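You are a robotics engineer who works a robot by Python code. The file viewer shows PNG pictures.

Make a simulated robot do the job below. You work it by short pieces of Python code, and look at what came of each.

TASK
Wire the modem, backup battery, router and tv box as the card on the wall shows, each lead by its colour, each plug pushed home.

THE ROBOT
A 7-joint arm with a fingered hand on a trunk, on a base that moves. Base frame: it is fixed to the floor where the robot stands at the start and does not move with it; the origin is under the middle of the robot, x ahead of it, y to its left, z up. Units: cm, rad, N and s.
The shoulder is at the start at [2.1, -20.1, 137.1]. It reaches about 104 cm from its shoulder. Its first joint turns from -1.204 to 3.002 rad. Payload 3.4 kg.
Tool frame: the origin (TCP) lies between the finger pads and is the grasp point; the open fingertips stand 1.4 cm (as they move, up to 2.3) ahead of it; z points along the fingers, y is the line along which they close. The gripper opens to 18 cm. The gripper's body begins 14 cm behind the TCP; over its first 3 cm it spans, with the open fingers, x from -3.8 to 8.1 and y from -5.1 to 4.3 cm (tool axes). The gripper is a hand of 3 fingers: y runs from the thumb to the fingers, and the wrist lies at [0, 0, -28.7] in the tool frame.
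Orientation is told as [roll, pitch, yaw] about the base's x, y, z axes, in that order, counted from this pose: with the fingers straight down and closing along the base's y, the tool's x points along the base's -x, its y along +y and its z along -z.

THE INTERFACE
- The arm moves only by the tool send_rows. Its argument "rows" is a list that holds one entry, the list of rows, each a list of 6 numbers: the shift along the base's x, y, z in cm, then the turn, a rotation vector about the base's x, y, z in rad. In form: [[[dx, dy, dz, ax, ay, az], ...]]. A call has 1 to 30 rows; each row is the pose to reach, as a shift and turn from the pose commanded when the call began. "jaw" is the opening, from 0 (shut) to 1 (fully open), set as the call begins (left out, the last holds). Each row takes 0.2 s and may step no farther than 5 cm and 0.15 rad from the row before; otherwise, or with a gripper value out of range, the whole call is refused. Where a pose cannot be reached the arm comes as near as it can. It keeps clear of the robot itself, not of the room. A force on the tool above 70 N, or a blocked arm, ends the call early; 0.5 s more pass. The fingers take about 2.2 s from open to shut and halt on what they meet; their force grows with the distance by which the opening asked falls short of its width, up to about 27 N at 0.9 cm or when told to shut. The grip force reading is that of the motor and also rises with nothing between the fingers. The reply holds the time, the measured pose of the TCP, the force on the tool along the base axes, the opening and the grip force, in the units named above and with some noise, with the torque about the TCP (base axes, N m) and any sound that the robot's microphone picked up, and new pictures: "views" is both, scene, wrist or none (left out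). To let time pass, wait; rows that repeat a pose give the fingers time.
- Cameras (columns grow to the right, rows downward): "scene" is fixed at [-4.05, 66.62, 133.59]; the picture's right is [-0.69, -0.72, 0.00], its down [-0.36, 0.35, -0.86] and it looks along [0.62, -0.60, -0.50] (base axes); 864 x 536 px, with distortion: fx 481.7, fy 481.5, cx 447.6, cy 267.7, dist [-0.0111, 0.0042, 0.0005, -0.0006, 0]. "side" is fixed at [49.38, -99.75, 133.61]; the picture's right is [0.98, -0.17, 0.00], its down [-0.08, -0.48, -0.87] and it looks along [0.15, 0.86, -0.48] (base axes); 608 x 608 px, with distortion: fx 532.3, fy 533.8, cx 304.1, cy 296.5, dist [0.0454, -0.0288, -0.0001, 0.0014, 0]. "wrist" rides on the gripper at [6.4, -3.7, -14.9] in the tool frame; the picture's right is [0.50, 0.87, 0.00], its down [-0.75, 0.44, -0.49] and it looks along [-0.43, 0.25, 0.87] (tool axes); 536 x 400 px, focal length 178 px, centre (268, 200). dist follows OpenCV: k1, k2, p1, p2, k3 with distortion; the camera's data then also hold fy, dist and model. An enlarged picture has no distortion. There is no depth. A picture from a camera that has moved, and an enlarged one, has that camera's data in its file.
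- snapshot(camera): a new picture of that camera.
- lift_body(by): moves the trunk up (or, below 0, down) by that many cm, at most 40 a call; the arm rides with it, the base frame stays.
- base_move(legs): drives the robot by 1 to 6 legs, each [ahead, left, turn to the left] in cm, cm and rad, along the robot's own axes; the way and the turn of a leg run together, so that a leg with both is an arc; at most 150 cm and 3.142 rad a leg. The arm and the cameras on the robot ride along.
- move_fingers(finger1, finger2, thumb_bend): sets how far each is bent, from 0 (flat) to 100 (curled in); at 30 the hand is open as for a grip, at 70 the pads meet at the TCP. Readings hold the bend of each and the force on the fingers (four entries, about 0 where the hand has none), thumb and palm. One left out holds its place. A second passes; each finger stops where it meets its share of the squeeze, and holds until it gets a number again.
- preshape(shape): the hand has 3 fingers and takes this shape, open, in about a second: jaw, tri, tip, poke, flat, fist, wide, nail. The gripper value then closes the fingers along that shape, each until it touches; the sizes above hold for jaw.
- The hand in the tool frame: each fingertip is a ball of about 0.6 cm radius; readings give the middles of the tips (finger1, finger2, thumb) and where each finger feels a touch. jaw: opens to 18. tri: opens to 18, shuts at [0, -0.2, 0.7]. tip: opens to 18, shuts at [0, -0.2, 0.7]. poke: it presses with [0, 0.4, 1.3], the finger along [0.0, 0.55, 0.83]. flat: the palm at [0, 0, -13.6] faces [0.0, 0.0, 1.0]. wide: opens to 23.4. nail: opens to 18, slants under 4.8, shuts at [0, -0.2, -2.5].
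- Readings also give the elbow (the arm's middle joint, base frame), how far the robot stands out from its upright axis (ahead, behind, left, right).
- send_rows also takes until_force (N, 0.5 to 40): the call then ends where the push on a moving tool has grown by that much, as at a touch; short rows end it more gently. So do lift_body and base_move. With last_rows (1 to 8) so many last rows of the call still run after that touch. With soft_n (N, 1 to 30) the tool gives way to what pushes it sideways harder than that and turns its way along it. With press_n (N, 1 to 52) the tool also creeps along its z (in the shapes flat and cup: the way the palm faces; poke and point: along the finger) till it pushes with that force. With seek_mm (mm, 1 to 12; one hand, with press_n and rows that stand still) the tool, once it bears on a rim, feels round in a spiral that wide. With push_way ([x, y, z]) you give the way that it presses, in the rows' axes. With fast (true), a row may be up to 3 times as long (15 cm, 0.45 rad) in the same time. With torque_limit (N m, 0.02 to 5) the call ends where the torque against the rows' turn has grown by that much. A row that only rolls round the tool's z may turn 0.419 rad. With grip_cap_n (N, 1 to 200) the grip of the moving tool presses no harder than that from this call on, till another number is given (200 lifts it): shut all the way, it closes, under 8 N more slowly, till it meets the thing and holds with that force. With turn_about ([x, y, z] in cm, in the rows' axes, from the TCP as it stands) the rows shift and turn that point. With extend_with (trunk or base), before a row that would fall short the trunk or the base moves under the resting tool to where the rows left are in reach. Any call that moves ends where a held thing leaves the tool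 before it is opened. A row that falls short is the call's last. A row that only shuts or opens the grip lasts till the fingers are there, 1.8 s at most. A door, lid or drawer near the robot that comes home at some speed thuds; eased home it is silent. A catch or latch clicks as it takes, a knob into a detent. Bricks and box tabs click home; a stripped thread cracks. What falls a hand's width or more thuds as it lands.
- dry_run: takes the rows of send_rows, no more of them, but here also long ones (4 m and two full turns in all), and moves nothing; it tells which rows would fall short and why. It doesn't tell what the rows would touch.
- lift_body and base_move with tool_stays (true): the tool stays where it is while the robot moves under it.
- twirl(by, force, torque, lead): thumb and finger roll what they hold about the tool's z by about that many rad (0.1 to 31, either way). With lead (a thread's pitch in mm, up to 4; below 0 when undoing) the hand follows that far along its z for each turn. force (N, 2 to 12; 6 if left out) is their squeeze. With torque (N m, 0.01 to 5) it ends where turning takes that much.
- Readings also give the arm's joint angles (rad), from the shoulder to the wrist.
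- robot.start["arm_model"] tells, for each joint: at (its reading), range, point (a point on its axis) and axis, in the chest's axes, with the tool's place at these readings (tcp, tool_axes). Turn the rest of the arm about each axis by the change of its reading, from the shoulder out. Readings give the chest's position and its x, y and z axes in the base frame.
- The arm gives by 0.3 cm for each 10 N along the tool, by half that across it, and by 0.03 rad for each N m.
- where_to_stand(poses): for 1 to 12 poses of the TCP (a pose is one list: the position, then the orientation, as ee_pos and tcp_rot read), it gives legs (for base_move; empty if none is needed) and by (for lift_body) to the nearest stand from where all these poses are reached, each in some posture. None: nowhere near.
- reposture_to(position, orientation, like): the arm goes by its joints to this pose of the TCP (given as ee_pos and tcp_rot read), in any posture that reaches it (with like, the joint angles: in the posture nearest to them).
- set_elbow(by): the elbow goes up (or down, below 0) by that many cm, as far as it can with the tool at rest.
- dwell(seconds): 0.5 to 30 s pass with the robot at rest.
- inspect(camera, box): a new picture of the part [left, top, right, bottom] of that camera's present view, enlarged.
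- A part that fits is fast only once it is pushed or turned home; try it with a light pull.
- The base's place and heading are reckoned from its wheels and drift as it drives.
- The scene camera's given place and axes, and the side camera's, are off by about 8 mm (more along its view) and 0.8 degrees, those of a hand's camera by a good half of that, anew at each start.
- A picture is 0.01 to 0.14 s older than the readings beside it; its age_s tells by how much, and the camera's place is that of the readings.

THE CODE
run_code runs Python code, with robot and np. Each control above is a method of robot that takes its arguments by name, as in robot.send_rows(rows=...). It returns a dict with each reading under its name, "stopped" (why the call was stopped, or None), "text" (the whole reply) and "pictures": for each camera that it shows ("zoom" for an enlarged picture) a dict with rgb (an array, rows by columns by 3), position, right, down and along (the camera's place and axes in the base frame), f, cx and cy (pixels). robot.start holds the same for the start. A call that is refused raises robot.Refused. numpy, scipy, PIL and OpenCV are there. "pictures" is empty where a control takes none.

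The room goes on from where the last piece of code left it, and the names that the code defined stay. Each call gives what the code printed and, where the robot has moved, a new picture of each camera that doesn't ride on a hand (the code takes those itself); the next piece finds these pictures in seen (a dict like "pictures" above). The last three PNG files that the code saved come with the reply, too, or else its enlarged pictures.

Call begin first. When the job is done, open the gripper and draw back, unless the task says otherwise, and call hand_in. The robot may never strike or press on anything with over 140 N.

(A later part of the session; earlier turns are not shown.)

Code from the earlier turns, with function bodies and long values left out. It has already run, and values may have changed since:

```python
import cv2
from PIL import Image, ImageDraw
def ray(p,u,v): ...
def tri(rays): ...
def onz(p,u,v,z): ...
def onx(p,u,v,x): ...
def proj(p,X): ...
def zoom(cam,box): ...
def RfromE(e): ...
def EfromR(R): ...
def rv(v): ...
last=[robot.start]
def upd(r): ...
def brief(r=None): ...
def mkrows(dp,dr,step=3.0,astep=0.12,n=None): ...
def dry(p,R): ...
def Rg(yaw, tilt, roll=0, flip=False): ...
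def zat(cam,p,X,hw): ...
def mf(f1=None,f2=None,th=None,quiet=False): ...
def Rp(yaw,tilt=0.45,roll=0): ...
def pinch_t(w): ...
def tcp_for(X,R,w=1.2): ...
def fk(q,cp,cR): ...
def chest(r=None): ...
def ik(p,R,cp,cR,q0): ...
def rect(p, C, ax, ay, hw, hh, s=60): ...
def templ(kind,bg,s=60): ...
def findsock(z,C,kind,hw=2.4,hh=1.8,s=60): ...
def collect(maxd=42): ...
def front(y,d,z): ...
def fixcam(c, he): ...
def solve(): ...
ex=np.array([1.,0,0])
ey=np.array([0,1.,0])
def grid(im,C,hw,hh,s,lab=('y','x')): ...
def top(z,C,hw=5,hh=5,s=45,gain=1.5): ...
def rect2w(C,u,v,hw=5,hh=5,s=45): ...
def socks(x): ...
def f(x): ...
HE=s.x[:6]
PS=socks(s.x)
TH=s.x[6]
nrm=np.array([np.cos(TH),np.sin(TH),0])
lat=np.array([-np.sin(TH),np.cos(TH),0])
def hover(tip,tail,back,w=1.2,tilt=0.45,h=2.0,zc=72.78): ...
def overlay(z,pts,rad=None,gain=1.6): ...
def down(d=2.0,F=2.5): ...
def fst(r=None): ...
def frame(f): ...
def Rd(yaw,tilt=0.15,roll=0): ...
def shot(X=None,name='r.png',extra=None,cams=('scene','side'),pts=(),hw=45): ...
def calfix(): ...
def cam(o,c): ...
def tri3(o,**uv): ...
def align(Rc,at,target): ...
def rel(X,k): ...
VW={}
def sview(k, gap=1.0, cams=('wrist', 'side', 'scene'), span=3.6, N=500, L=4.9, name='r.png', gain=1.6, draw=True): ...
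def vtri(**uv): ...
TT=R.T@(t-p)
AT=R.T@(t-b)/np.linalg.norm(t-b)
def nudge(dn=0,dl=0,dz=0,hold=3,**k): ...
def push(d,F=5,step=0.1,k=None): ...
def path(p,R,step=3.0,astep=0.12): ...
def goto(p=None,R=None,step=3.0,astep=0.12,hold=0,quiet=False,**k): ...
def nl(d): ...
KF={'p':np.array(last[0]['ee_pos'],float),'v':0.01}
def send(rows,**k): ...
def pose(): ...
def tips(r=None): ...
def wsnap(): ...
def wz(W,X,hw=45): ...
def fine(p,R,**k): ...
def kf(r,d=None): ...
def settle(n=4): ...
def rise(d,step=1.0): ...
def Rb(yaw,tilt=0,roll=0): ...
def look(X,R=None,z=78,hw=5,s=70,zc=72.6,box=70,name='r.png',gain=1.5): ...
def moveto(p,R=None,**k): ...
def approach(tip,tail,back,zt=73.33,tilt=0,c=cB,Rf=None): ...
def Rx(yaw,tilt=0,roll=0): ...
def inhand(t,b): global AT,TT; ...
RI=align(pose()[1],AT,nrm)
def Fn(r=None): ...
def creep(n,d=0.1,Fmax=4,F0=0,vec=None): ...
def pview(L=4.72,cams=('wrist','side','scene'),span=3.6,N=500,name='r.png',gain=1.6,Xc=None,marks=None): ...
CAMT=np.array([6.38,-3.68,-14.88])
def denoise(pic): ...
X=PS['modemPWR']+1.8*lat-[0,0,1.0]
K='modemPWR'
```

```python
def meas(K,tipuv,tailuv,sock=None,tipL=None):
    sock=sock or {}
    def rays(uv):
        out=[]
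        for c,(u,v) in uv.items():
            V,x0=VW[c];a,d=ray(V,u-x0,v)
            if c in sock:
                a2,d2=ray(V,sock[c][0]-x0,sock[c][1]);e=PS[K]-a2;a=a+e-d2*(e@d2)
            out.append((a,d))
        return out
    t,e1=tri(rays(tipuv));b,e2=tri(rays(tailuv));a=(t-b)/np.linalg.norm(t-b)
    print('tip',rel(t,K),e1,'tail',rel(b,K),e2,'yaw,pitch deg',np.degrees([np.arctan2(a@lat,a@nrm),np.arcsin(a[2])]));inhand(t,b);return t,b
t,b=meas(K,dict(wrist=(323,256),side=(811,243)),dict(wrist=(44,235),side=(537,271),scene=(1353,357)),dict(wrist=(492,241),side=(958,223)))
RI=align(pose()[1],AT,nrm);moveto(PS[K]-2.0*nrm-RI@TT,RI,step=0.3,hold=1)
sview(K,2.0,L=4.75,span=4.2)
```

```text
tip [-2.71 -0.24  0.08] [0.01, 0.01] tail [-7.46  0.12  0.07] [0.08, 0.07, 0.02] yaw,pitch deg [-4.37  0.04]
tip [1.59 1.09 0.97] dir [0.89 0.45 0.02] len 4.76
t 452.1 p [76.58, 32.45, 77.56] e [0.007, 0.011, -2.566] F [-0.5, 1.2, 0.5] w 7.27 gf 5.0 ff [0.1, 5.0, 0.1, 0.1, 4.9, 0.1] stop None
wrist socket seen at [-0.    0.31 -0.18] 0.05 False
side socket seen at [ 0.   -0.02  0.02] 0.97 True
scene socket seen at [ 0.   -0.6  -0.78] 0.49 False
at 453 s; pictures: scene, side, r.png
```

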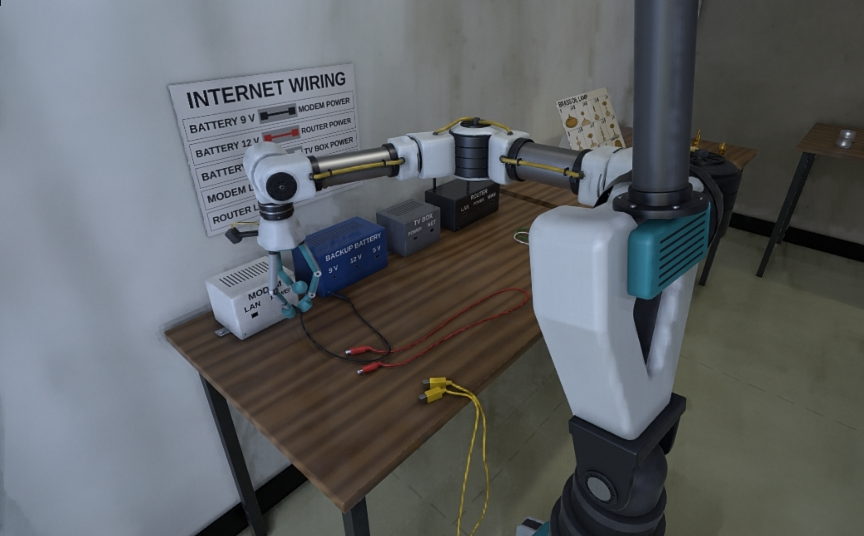

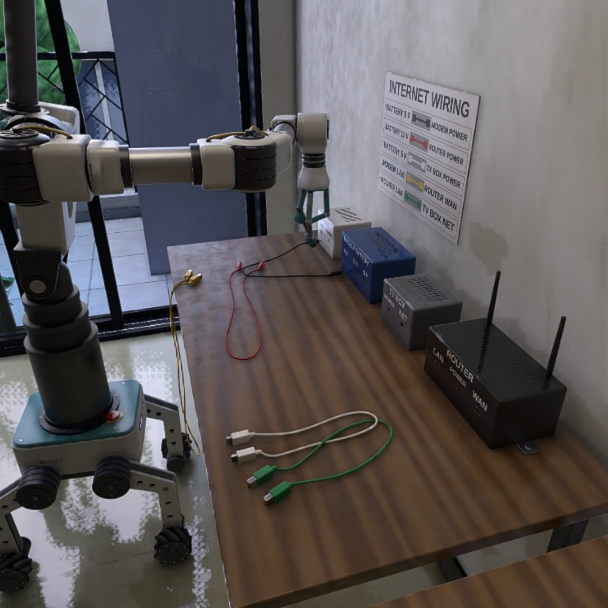

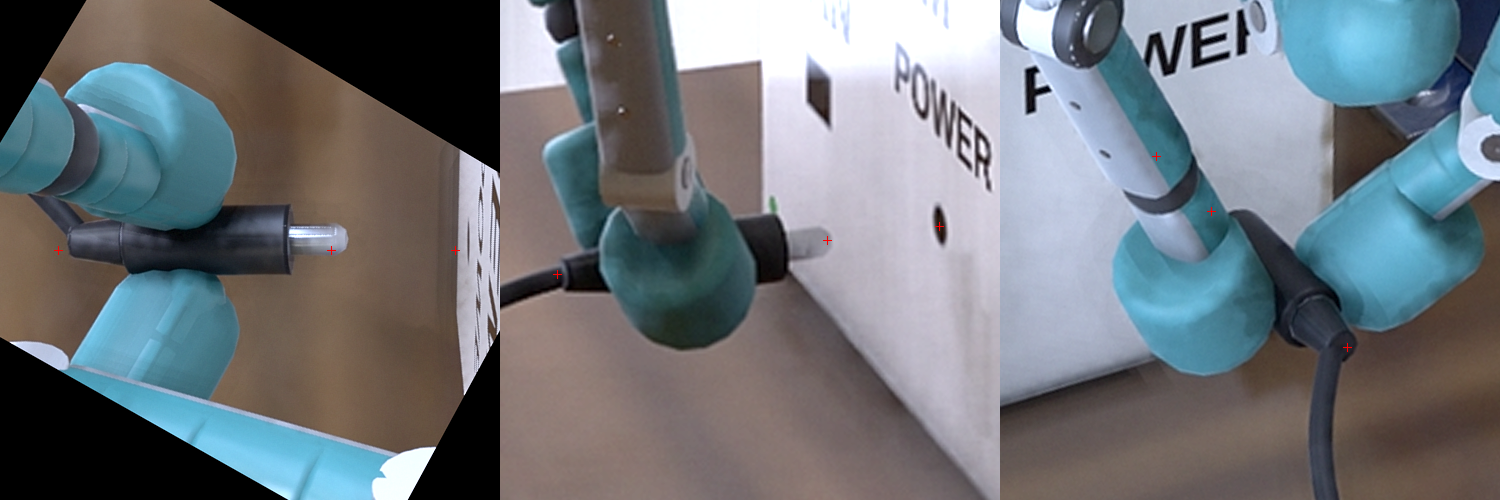

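```python
t,b=meas(K,dict(wrist=(348,239),side=(829,240)),dict(wrist=(68,240),side=(561,273),scene=(1343,346)),dict(wrist=(469,243),side=(940,225)))
e=rel(t,K);nudge(-e[0]-0.3,-e[1],-e[2])
creep(12,0.1,3.5);sview(K,-0.5,L=4.75,draw=False)
```

```text
tip [-1.96  0.06 -0.04] [0.0, 0.0] tail [-6.72  0.05  0.01] [0.05, 0.05, 0.02] yaw,pitch deg [ 0.04 -0.61]
tip [1.66 1.05 1.01] dir [0.89 0.45 0.02] len 4.76
t 454.6 p [78.14, 32.65, 77.57] e [0.007, 0.011, -2.564] F [0.0, 0.1, -0.2] w 7.27 gf 5.1 ff [0.1, 5.0, 0.0, 0.0, 5.0, 0.0] stop None
0.1 F [ 0.1  -0.1  -0.49] [[-0.95, 0.68, 0.71], [-0.04, -0.87, 0.7]] [0.0, 5.0, 5.0]  
0.2 F [-0.09  0.56  0.01] [[-0.95, 0.68, 0.71], [-0.04, -0.87, 0.7]] [0.0, 4.9, 4.9]  
0.3 F [ 0.17 -0.04 -0.08] [[-0.95, 0.68, 0.71], [-0.04, -0.87, 0.7]] [0.0, 5.0, 4.9]  
0.4 F [-0.48 -0.42 -0.26] [[-0.96, 0.71, 0.72], [-0.04, -0.87, 0.7]] [0.1, 5.0, 4.9]  
0.5 F [-0.9   0.04 -0.34] [[-0.96, 0.71, 0.72], [-0.04, -0.87, 0.7]] [0.0, 4.9, 5.0]  
0.6 F [-2.09  0.11  0.04] [[-0.96, 0.71, 0.72], [-0.04, -1.0, 0.78]] [0.0, 5.0, 5.0]  
0.7 F [-3.13  0.23  0.04] [[-0.96, 0.71, 0.72], [-0.04, -1.0, 0.78]] [0.1, 5.0, 5.2]  
0.8 F [-3.72  0.45  0.25] [[-1.01, 0.6, 0.74], [-0.04, -1.0, 0.78]] [0.0, 5.0, 5.3]  
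wrist socket seen at [ 0.   -0.5   0.36] 0.18 False
side socket seen at [-0.   -0.12 -0.04] 0.4 False
scene socket seen at [ 0.   -0.6  -0.34] 0.25 False
at 461 s; pictures: scene, side, r.png
```

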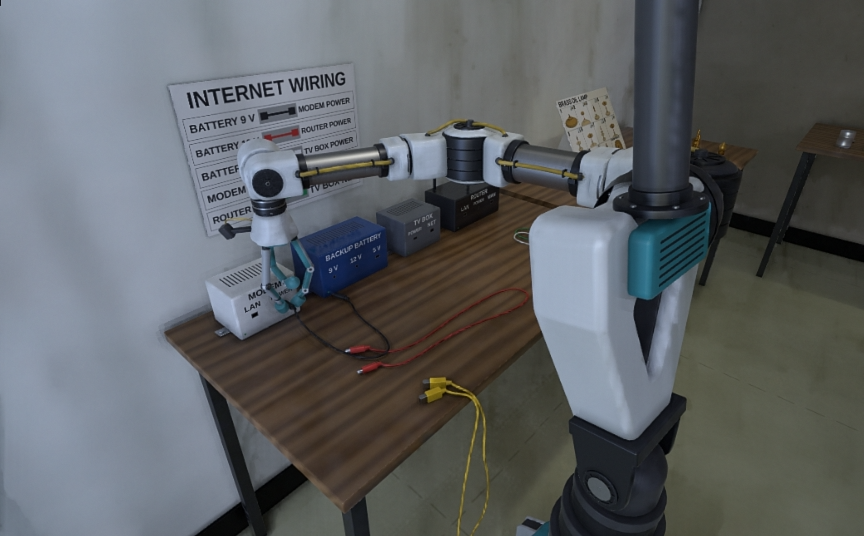

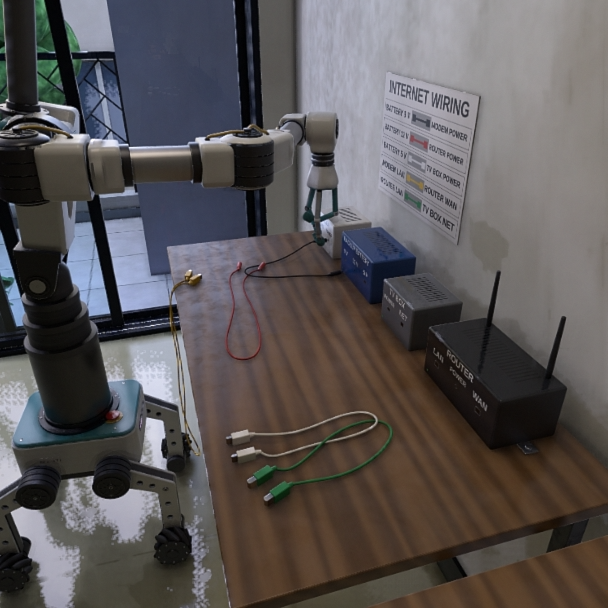

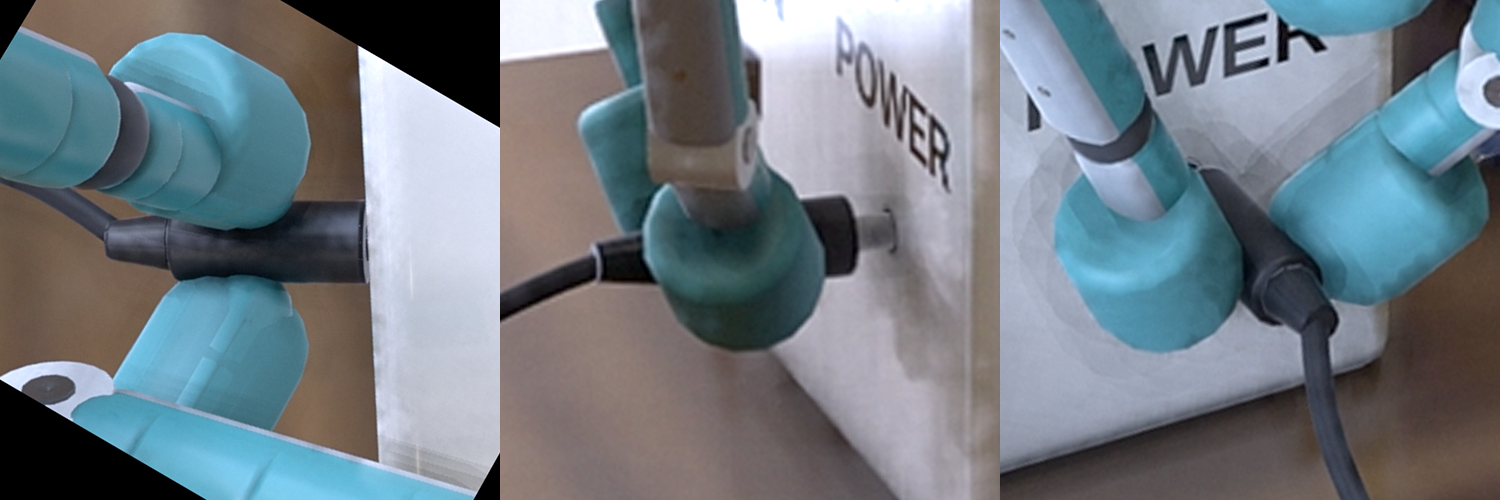

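```python
creep(10,0.1,7);sview(K,-0.8,L=4.75,draw=False)
```

```text
0.1 F [-4.21 -0.03 -0.35] [[-1.01, 0.6, 0.74], [-0.04, -1.0, 0.78]] [0.1, 5.1, 5.3]  
0.2 F [-4.57  0.62  0.26] [[-1.05, 0.61, 0.72], [-0.04, -1.0, 0.78]] [0.0, 4.8, 5.4]  
0.3 F [-4.87  0.58 -0.08] [[-1.05, 0.61, 0.72], [-0.04, -1.0, 0.78]] [0.0, 4.7, 5.4]  
0.4 F [-4.92  0.96  0.39] [[-1.11, 0.53, 0.67], [-0.04, -1.0, 0.78]] [0.1, 4.7, 5.4]  
0.5 F [-5.32  1.18  0.7 ] [[-1.11, 0.53, 0.67], [-0.04, -1.0, 0.78]] [0.1, 4.5, 5.3]  
0.6 F [-5.4   0.82  0.8 ] [[-1.24, 0.54, 0.68], [-0.04, -1.0, 0.78]] [0.0, 4.5, 5.1]  
0.7 F [-3.7   0.67  1.13] [[-1.1, 0.43, 0.76], [-0.01, -0.93, 0.86]] [0.1, 5.4, 5.7]  
0.8 F [-4.03  1.51  1.42] [[-1.05, 0.39, 0.66], [0.03, -0.82, 0.78]] [0.1, 5.8, 6.7]  
0.9 F [-5.15  1.64  1.04] [[-1.13, 0.47, 0.67], [0.03, -0.82, 0.78]] [0.1, 5.3, 6.6]  
1.0 F [-5.96  1.83  2.66] [[-1.16, 0.26, 0.72], [0.03, -0.86, 0.69]] [0.0, 4.8, 6.6]  
wrist socket seen at [ 0.  -0.6  0.8] 0.25 False
side socket seen at [ 0.   -0.05  0.05] 0.35 False
scene socket seen at [0.   0.58 0.8 ] 0.24 False
at 469 s; pictures: scene, side, r.png
```

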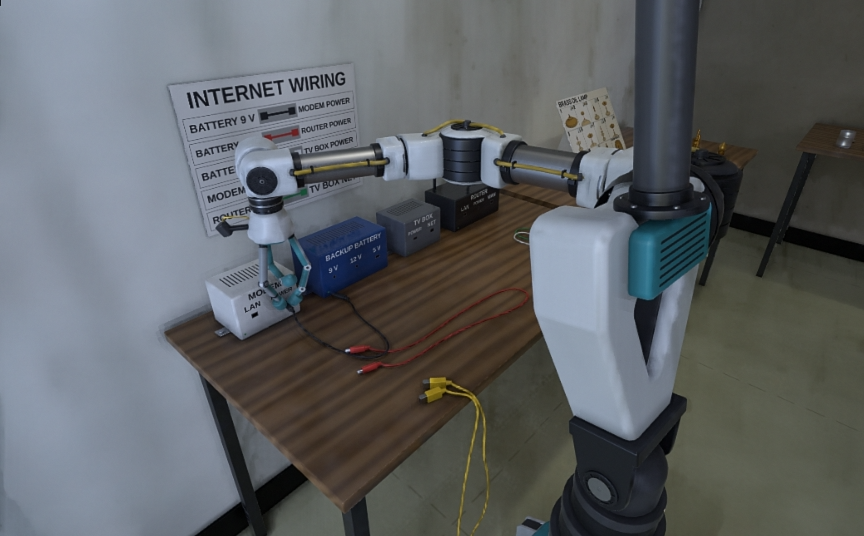

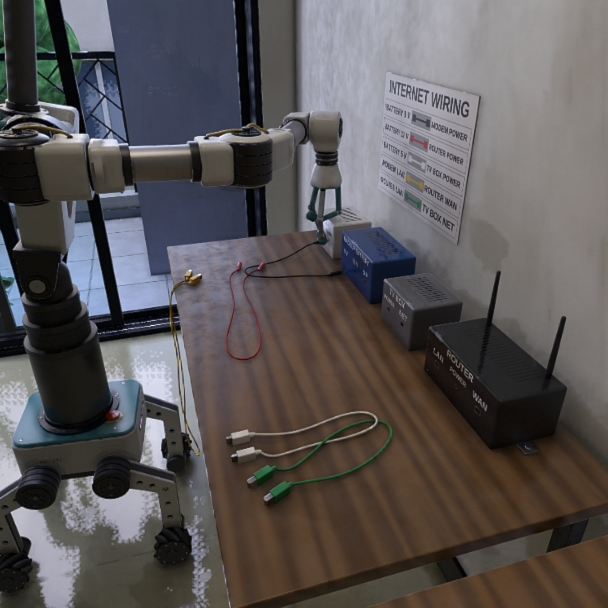

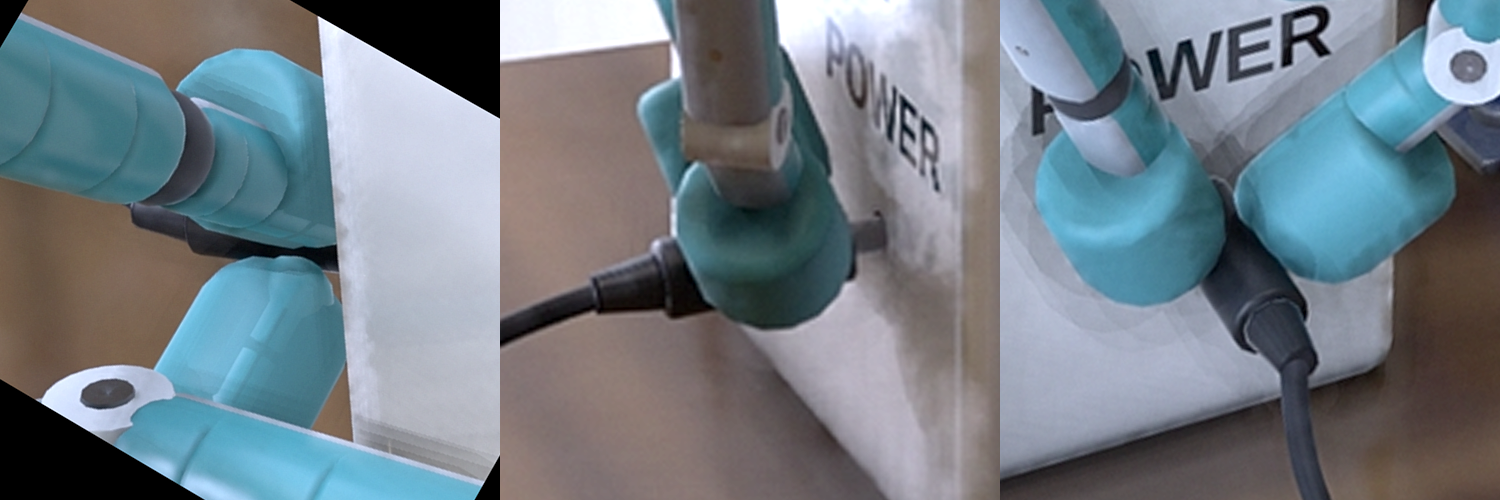

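```python
send(mkrows(-0.35*nrm+[0,0,0.15],[0,0,0],step=0.1)+[list(np.r_[-0.35*nrm+[0,0,0.15],0,0,0])]*2);print(Fn());fst()
mf(None,62,62,quiet=True);fst()
upd(robot.dwell(seconds=1));sview(K,-0.5,L=4.75,draw=False)
```

```text
[-1.31  1.82  1.23]
   [100.0, 68.0, 70.0] [[-3.83, -2.22, -6.99], [-1.09, 0.37, 0.71], [0.02, -0.67, 0.72]] [0.1, 5.0, 0.0, 0.1, 6.8, 0.0] [None, [-1.21, 0.08, 1.36], [-0.28, -0.58, 1.23]] F [-0.7, 0.7, 3.0] [79.65, 32.9, 77.89]
   [100.0, 62.0, 62.0] [[-3.83, -2.22, -6.99], [-2.17, 1.21, 0.65], [0.0, -2.41, 0.69]] [0.0, 0.0, 0.1, 0.0, 0.1, 0.1] None F [0.0, -0.2, 0.6] [79.62, 32.86, 77.8]
wrist socket seen at [ 0.  -0.6  0.8] 0.28 False
side socket seen at [ 0.   -0.04  0.06] 0.41 False
scene socket seen at [ 0.   -0.03 -0.28] 0.21 False
at 473 s; pictures: scene, side, r.png
```

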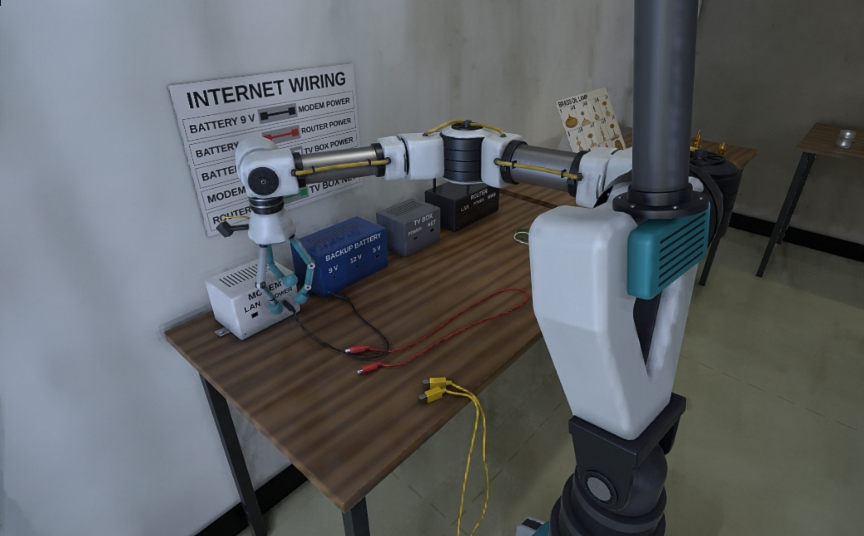

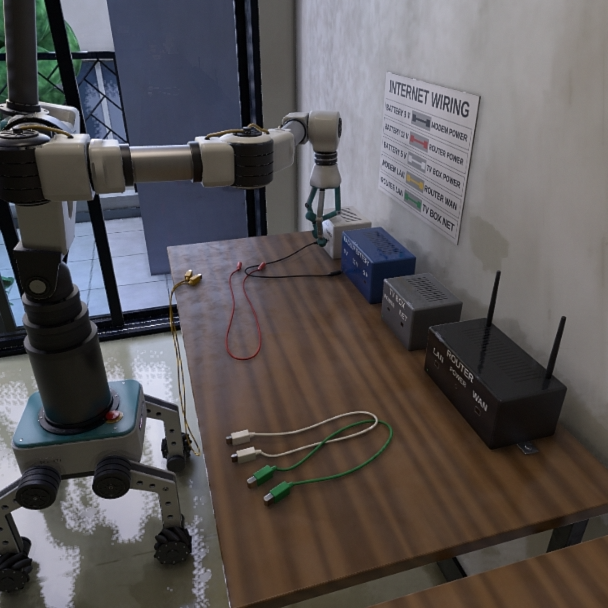

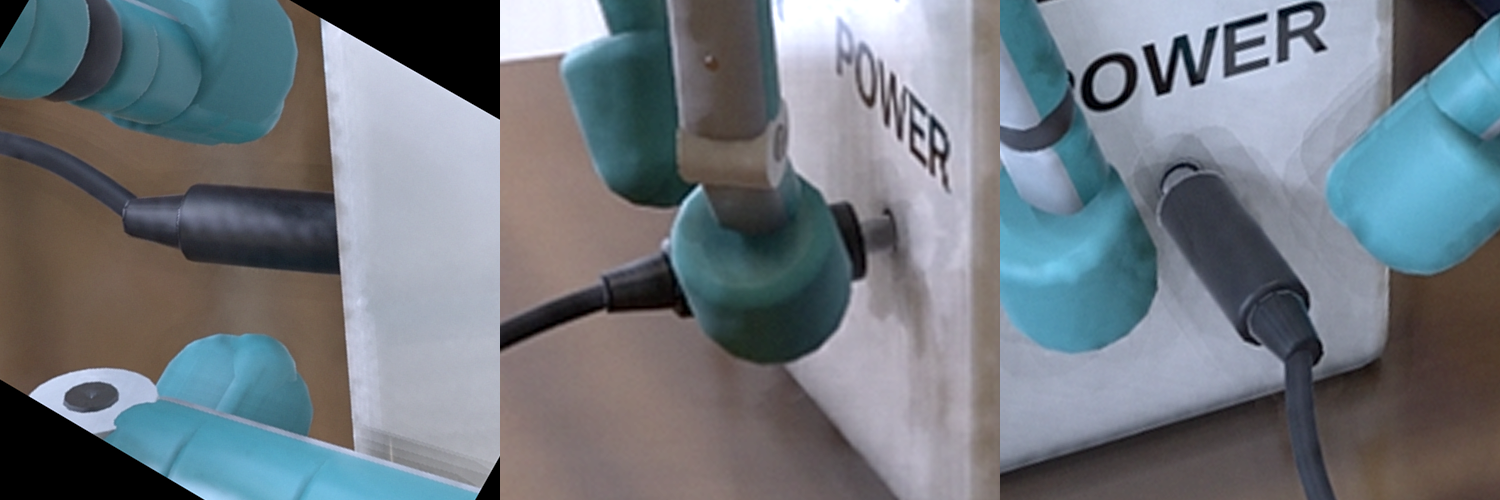

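```python
b,e=vtri(wrist=(124-13,215+7),side=(606,293),scene=(1303,352));print(rel(b,K),e)
moveto(pose()[0]+[0,0,3]-0.5*nrm,None,step=0.7);moveto(pose()[0]+[0,0,4]-7*nrm,None,step=2)
def tojaw(j=0.15):
    mf(55,50,50,quiet=True);mf(55,50,50,quiet=True);upd(robot.preshape(shape='jaw'));send([[0]*6]*2,jaw=j,grip_cap_n=6)
tojaw()
RM=frame([-1,0])
def Rm(yaw,tilt=0.6,roll=0): return rv([0,0,yaw])@rv([roll,0,0])@rv([0,-tilt,0])@RM
cM=np.array([0,-0.33,0.68])
a=(PS[K]-b)/np.linalg.norm(PS[K]-b);G=b+1.65*a;R=Rm(TH,0.6);print(rel(G,K))
moveto(G-R@cM+[0,0,5]-4*nrm,R);settle(2);moveto(G-R@cM+[0,0,2.0]-0.5*nrm,R,step=1);print(last[0]['joint angles'])
sview(K,-0.4,L=4.75,draw=False)
```

```text
[-4.29  0.26 -0.45] [0.09, 0.09, 0.03]
t 474.6 p [79.16, 32.78, 80.77] e [0.007, 0.009, -2.565] F [-0.4, 0.6, -0.4] w 7.14 gf 0.1 ff [0.0, 0.1, 0.0, 0.0, 0.0, 0.1] stop None
t 476.1 p [72.26, 32.05, 84.72] e [0.007, 0.01, -2.565] F [0.4, 0.7, -0.3] w 7.14 gf 0.0 ff [0.0, 0.0, 0.0, 0.0, 0.0, 0.1] stop None
[-2.65  0.16 -0.28]
t 488.5 p [73.33, 32.38, 82.09] e [0.003, -0.593, 0.111] F [0.2, 0.8, -0.2] w 2.71 gf 0.1 ff [0.1, 0.0, 0.1, 0.0, 0.1, 0.1] stop None
t 491.4 p [77.08, 32.74, 79.0] e [0.004, -0.601, 0.11] F [-0.3, -0.4, 0.0] w 2.71 gf 0.1 ff [0.0, 0.0, 0.0, 0.0, 0.0, 0.1] stop None
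[1.857, 0.152, -1.927, 1.883, 0.922, -1.3, 0.232]
wrist socket seen at [0.   0.04 0.17] 0.39 False
side socket seen at [-0.   -0.05  0.04] 0.5 False
scene socket seen at [ 0.   -0.29 -0.25] 0.32 False
at 492 s; pictures: scene, side, r.png
```

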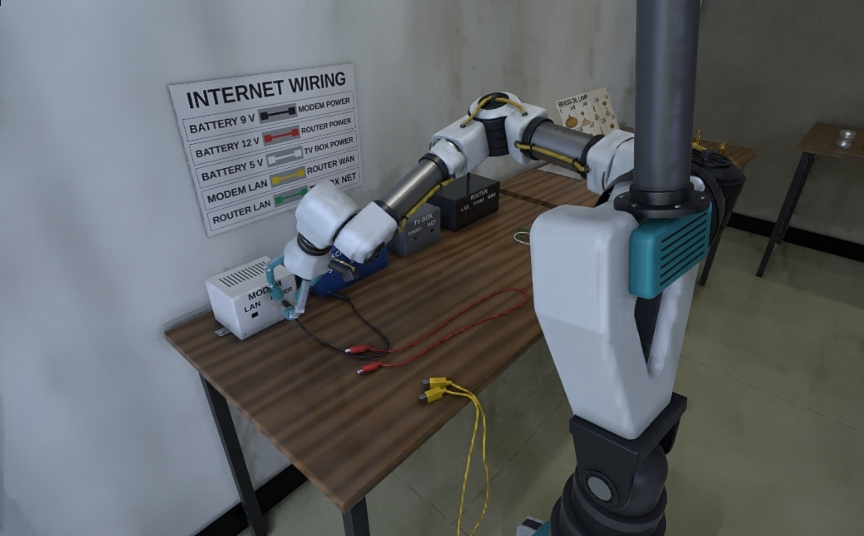

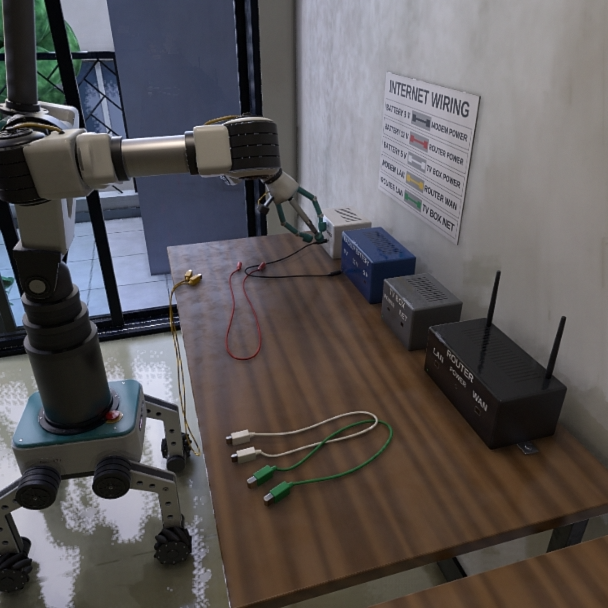

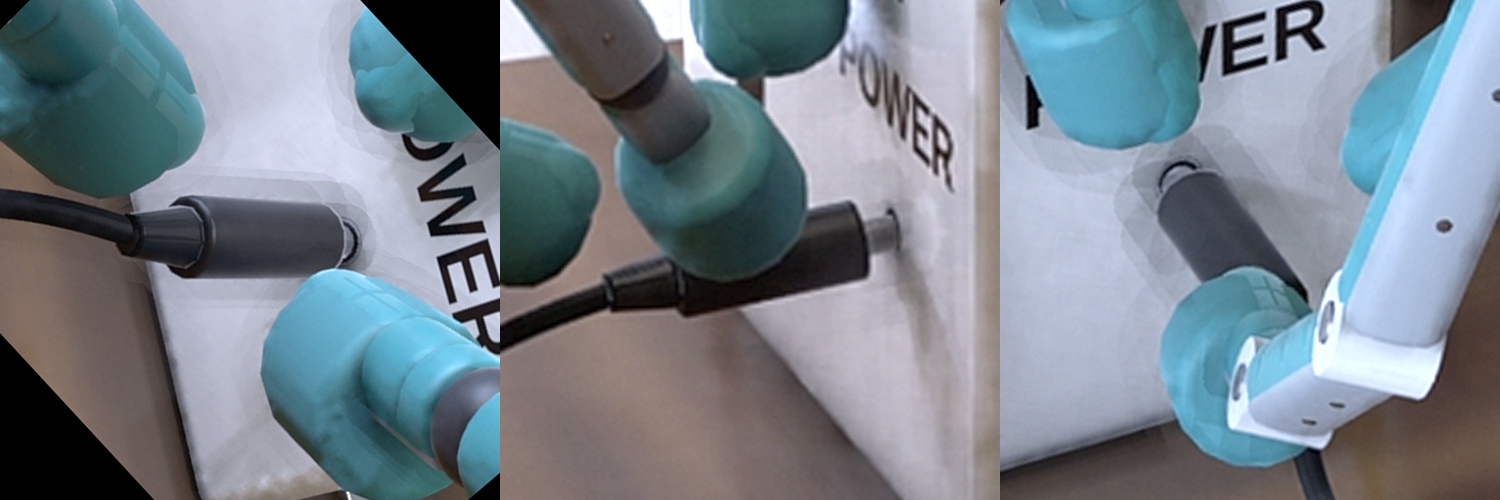

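```python
DR=0.22*nrm+0.11*lat
def pose(): return KF['p']-DR,RfromE(last[0]['tcp_rot'])
moveto(G-R@cM,R,step=0.5,hold=2);fst()
r=send([[0]*6]*4,jaw=0.0,grip_cap_n=6);fst();print(Fn())
sview(K,-0.4,L=4.75,draw=False)
```

```text
t 493.5 p [77.6, 32.97, 76.79] e [-0.001, -0.604, 0.103] F [0.3, -0.3, -0.3] w 2.71 gf 0.0 ff [0.0, 0.1, 0.0, 0.1, 0.0, 0.1] stop None
   [64.0, 64.0, 64.0] [[1.69, 1.08, 0.71], [-1.65, 0.99, 0.72], [0.07, -1.88, 0.68]] [0.0, 0.1, 0.0, 0.1, 0.0, 0.1] None F [0.3, -0.3, -0.3] [77.6, 32.97, 76.79]
   [68.0, 69.0, 66.0] [[0.88, 0.63, 0.67], [-0.8, 0.58, 0.63], [0.03, -1.26, 0.72]] [5.2, 3.6, 0.0, 0.0, 6.4, 0.1] [[0.55, 0.15, 0.76], [-0.7, 0.2, 0.78], [-0.06, -0.9, 0.7]] F [-0.6, -0.1, 1.1] [77.68, 33.04, 76.9]
[-0.14 -0.37  0.09]
wrist socket seen at [ 0.    0.06 -0.78] 0.13 False
side socket seen at [ 0.   -0.15 -0.09] 0.22 False
scene socket seen at [-0.   -0.49 -0.28] 0.25 False
at 496 s; pictures: scene, side, r.png
```

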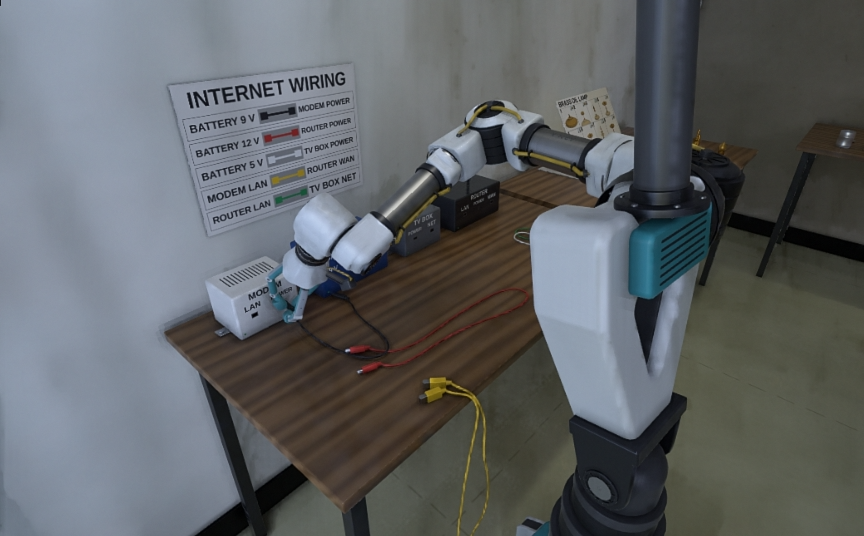

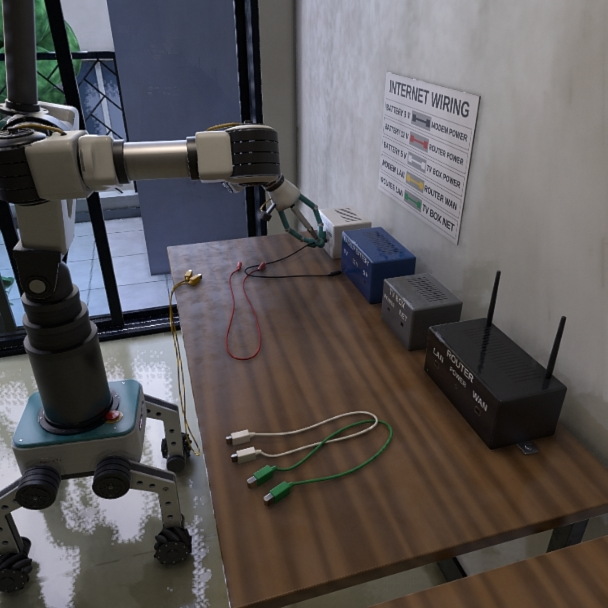

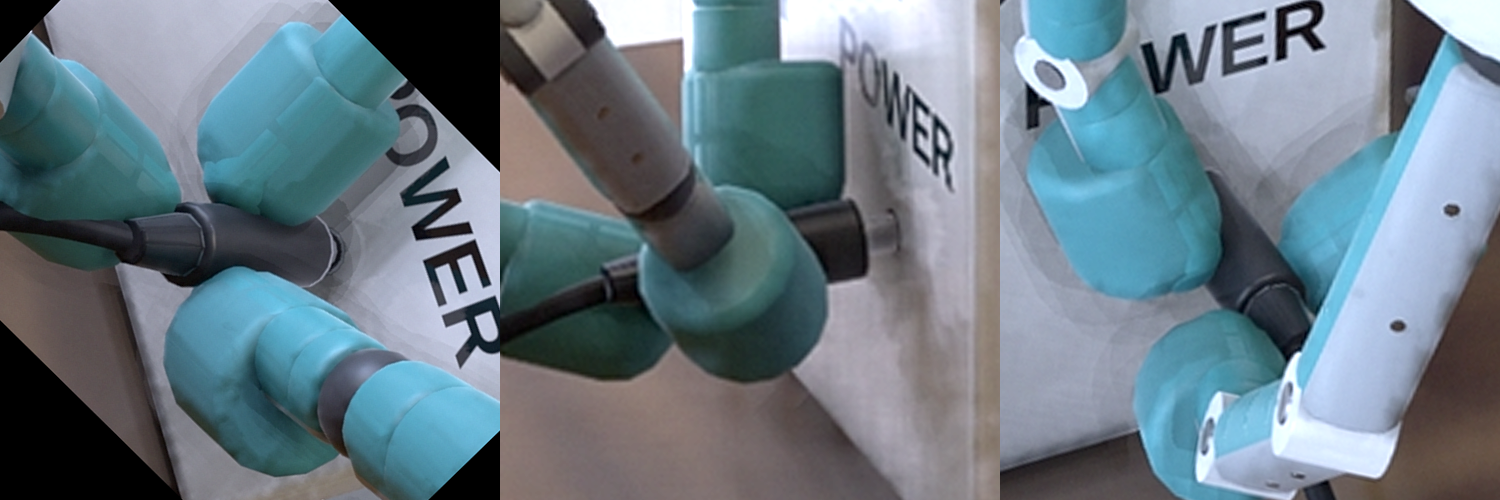

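```python
def straighten(K,a):
    ax=np.cross(a,nrm);Rc=rv(ax);p,R=pose()
    return moveto(PS[K]+Rc@(p-PS[K]),Rc@R,step=0.1,astep=0.03,hold=2)
straighten(K,a);print(Fn())
for cap in [12,20]:
    r=send([[0]*6]*4,jaw=0.0,grip_cap_n=cap);fst()
creep(14,0.1,13);sview(K,-0.8,L=4.75,draw=False)
```

```text
t 497.1 p [77.6, 32.86, 77.22] e [0.0, -0.504, 0.17] F [-2.0, 2.3, 0.1] w 1.27 gf 6.1 ff [5.3, 4.1, 0.1, 0.0, 7.0, 0.0] stop None
[-1.68  0.38  0.04]
   [69.0, 69.0, 66.0] [[0.8, 0.36, 0.69], [-0.73, 0.48, 0.56], [0.04, -1.38, 0.68]] [10.2, 8.8, 0.0, 0.0, 14.1, 0.1] [[0.57, 0.13, 0.72], [-0.65, 0.12, 0.98], [-0.02, -0.99, 0.73]] F [-1.4, 0.2, 0.3] [77.6, 32.88, 77.23]
   [70.0, 70.0, 66.0] [[0.6, 0.38, 0.66], [-0.58, 0.39, 0.67], [0.04, -1.38, 0.68]] [10.8, 10.9, 0.0, 0.0, 18.5, 0.0] [[0.51, 0.08, 0.47], [-0.64, 0.08, 0.85], [-0.04, -1.08, 0.8]] F [-1.1, 0.6, 0.5] [77.6, 32.86, 77.23]
0.1 F [-2.65  0.33  0.5 ] [[-0.57, 0.43, 0.51], [0.08, -1.38, 0.56]] [14.7, 14.0, 24.3]  
0.2 F [-3.16  0.64  0.38] [[-0.57, 0.43, 0.51], [0.02, -1.46, 0.78]] [15.0, 14.5, 25.1]  
0.3 F [-4.84  0.73  0.35] [[-0.57, 0.43, 0.51], [0.02, -1.46, 0.78]] [15.1, 14.8, 25.4]  
0.4 F [-6.37  0.57  0.64] [[-0.43, 0.27, 0.5], [0.02, -1.53, 0.52]] [15.0, 14.3, 25.7]  
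0.5 F [-8.    0.91  1.1 ] [[-0.43, 0.27, 0.5], [0.02, -1.53, 0.52]] [15.3, 14.7, 26.3]  
0.6 F [-8.46 -0.02  1.09] [[-0.43, 0.27, 0.5], [0.02, -1.53, 0.52]] [15.5, 14.6, 26.5]  
0.7 F [-9.71 -0.2   0.83] [[-0.43, 0.27, 0.5], [0.02, -1.53, 0.52]] [15.6, 14.2, 26.7]  
0.8 F [-10.17   0.28   0.8 ] [[-0.43, 0.27, 0.5], [0.02, -1.53, 0.52]] [15.6, 14.4, 26.8]  
0.9 F [-10.3    0.52   0.58] [[-0.43, 0.27, 0.5], [0.02, -1.53, 0.52]] [15.8, 15.1, 26.8]  
1.0 F [-9.77  0.92  0.13] [[-0.43, 0.27, 0.5], [0.02, -1.53, 0.52]] [16.0, 14.9, 26.5]  
1.1 F [-9.25  1.29 -0.02] [[-0.43, 0.27, 0.5], [0.04, -1.35, 0.55]] [16.1, 15.4, 26.5]  ['heard: snap']
1.2 F [-10.63   0.68   0.48] [[-0.43, 0.27, 0.5], [-0.05, -1.57, 0.56]] [16.1, 15.0, 26.9]  
1.3 F [-12.34  -0.12  -0.05] [[-0.43, 0.27, 0.5], [-0.05, -1.57, 0.56]] [15.9, 14.7, 27.0]  
1.4 F [-14.09  -0.01   0.11] [[-0.43, 0.27, 0.5], [-0.05, -1.57, 0.56]] [15.8, 14.9, 27.1]  
wrist socket seen at [ 0.   -0.6   0.31] 0.09 False
side socket seen at [-0.   -0.49  0.2 ] 0.07 False
scene socket seen at [-0.   -0.13  0.62] 0.21 False
at 513 s; pictures: scene, side, r.png
```

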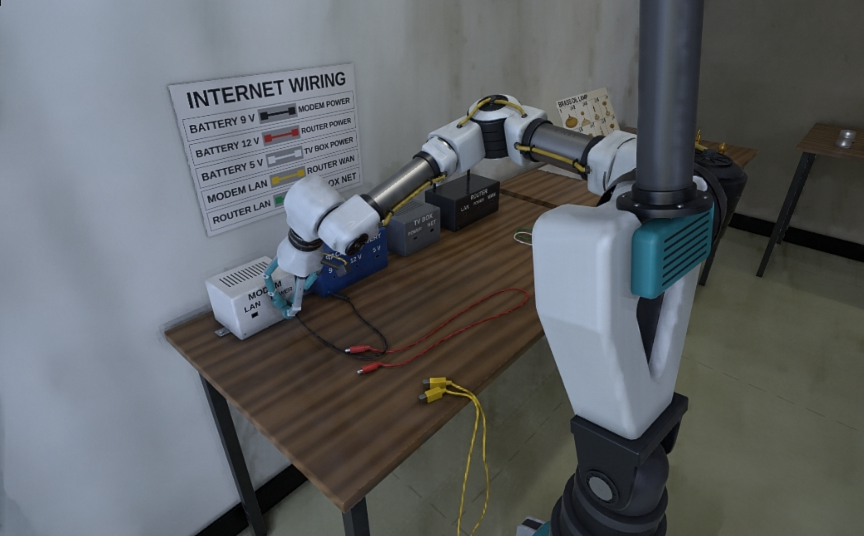

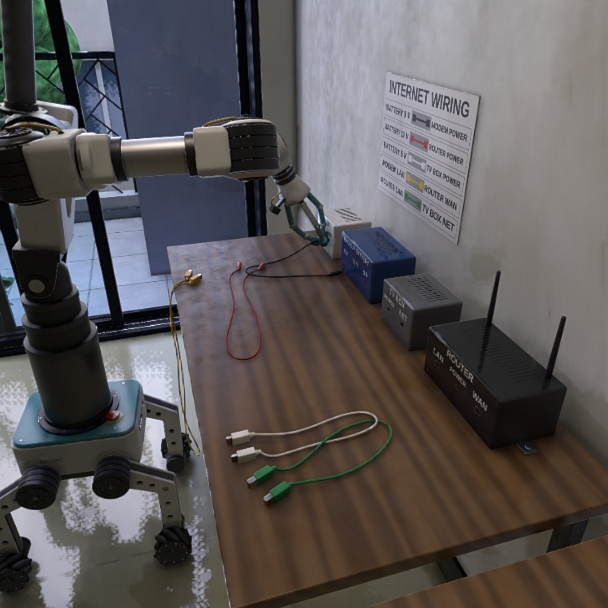

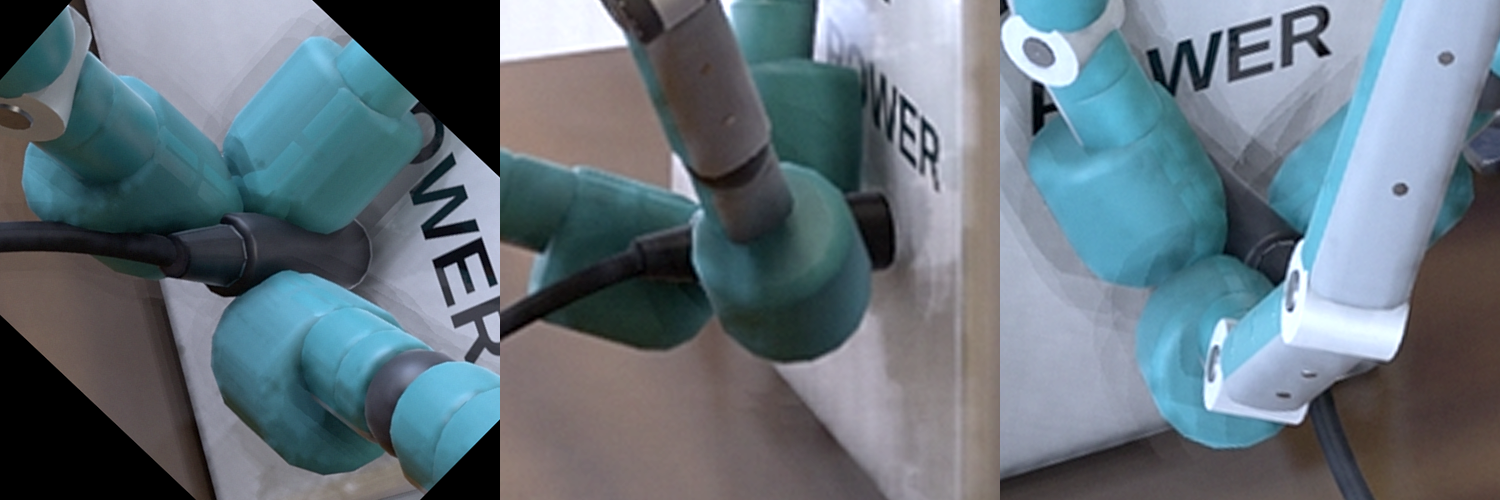

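```python
def unload(target=1.5):
    for i in range(16):
        r=send([list(np.r_[-0.1*nrm,0,0,0])]*3);F=Fn()
        if F[0]>target or r['stopped']: break
    print('backed',round(0.1*(i+1),1),F,r['stopped'])
def release(j=0.17):
    send([list(np.r_[0.1*nrm,0,0,0])]*2)
    r=send([[0]*6]*4,jaw=j);fst()
    moveto(pose()[0]+[0,0,2.5]-0.8*nrm,None,step=0.7);moveto(pose()[0]+[0,0,4]-4*nrm,None,step=2)
unload();release();sview(K,-0.92,L=4.75)
```

```text
backed 1.0 [ 2.22  3.19 -2.12] None
   [63.0, 64.0, 63.0] [[1.91, 1.1, 0.62], [-1.59, 1.07, 0.67], [-0.02, -2.27, 0.68]] [0.1, 9.4, 0.0, 0.0, 0.0, 0.0] [None, [-4.46, 2.21, -1.9], None] F [-8.6, -3.7, -1.7] [77.81, 32.75, 77.03]
t 529.7 p [77.24, 32.73, 79.63] e [0.003, -0.501, 0.169] F [-2.5, 0.4, -0.3] w 3.34 gf 0.0 ff [0.0, 1.9, 0.0, 0.1, 0.0, 0.0] stop None
t 530.9 p [73.39, 32.21, 83.6] e [0.002, -0.502, 0.167] F [-0.1, -1.2, -0.2] w 3.19 gf 0.0 ff [0.0, 0.0, 0.0, 0.0, 0.1, 0.0] stop None
wrist socket seen at [-0.    0.45 -0.73] 0.38 False
side socket seen at [-0.   -0.37  0.04] 0.39 False
scene socket seen at [-0.    0.07  0.29] 0.43 False
at 531 s; pictures: scene, side, r.png
```

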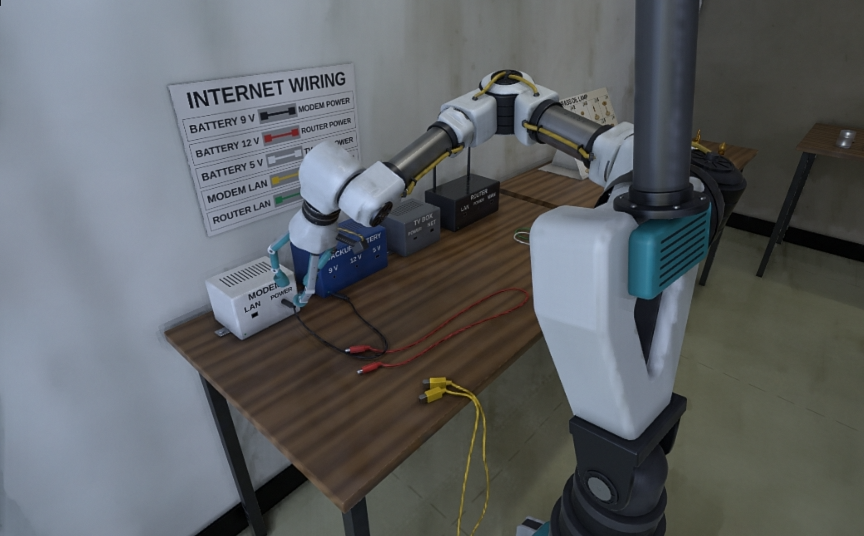

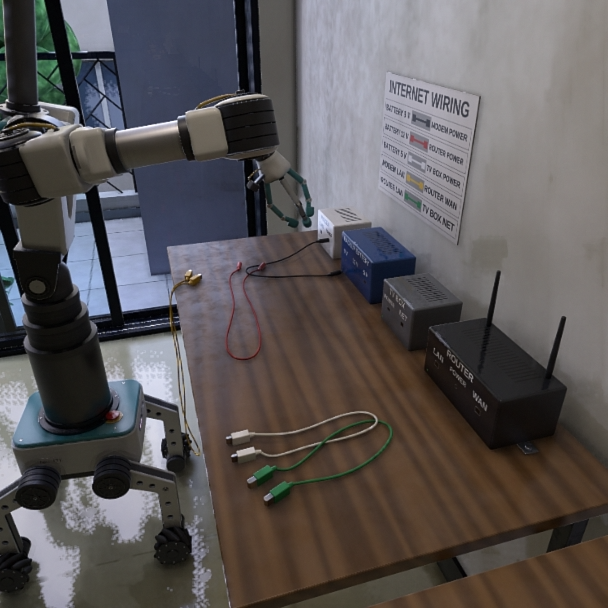

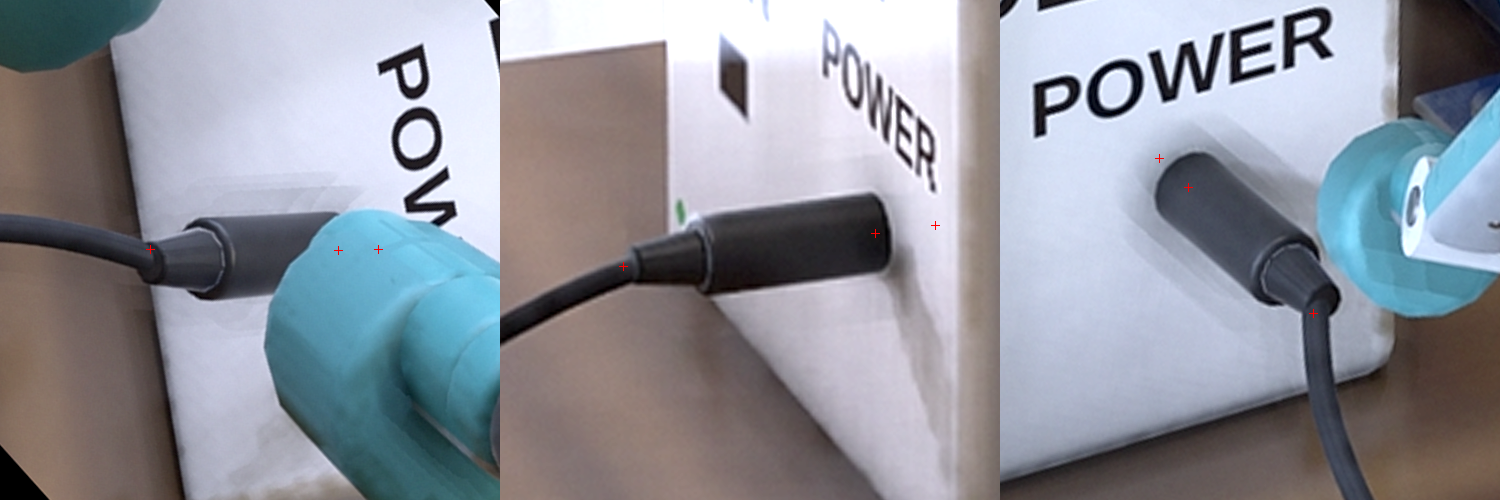

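```python
def survey(C,R=None,z=88,hw=16,s=25,name='r.png',gain=1.5):
    if R is None: R=RfromE([0,0,0])
    c=R@CAMT;goto([C[0]-0.6*c[0],C[1]-0.6*c[1],z],R,quiet=True);settle(2)
    Cc=np.array([C[0],C[1],72.5]);W=wsnap();Wc=fixcam(W,HE);out=np.zeros((int(2*hw*s),int(2*hw*s),3),np.uint8)
    for i in (0,1):
        for j in (0,1):
            Ci=Cc+[hw/2*(1-2*i),hw/2*(1-2*j),0]
            uv=np.array([proj(Wc,Ci+[a*hw/2,b*hw/2,0]) for a in(-1,1) for b in(-1,1)])
            hwp=min(260,max(45,np.ptp(uv[:,0])/2+6,(np.ptp(uv[:,1])/2+6)*1.34));u,v=(uv.max(0)+uv.min(0))/2;hh=hwp/1.34
            u=min(max(u,hwp),536-hwp);v=min(max(v,hh),400-hh)
            zz=denoise(zoom('wrist',[u-hwp,v-hh,u+hwp,v+hh]));n=int(hw*s)
            out[i*n:(i+1)*n,j*n:(j+1)*n]=rect(fixcam(zz,HE),Ci,-ey,ex,hw/2,hw/2,s)
    out=np.clip(out*gain,0,255).astype(np.uint8)
    for y in range(int(np.ceil(C[1]-hw)),int(C[1]+hw)+1):
        if y%2: continue
        u=int(round((C[1]+hw-y)*s));cv2.putText(out,str(y),(u-9,12),0,0.38,(0,255,255),1)
        for x in range(int(np.ceil(C[0]-hh*0-hw)),int(C[0]+hw)+1):
            if x%2==0: cv2.circle(out,(u,int(round((C[0]+hw-x)*s))),1,(0,255,255),-1)
    for x in range(int(np.ceil(C[0]-hw)),int(C[0]+hw)+1):
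        if x%2==0: cv2.putText(out,str(x),(2,int(round((C[0]+hw-x)*s))+4),0,0.38,(0,255,255),1)
    Image.fromarray(out).save(name);brief()
goto(pose()[0]+[-3,0,6],None,quiet=True,jaw=1.0)
survey([67,26],RfromE([0,0,-1.5]),z=90)
```

```text
t 538.2 p [69.85, 22.41, 90.08] e [-0.002, 0.0, -1.498] F [0.4, -0.7, 0.6] w 18.03 gf 0.0 ff [0.1, 0.0, 0.0, 0.0, 0.1, 0.0] stop None
at 538 s; pictures: scene, side, r.png
```

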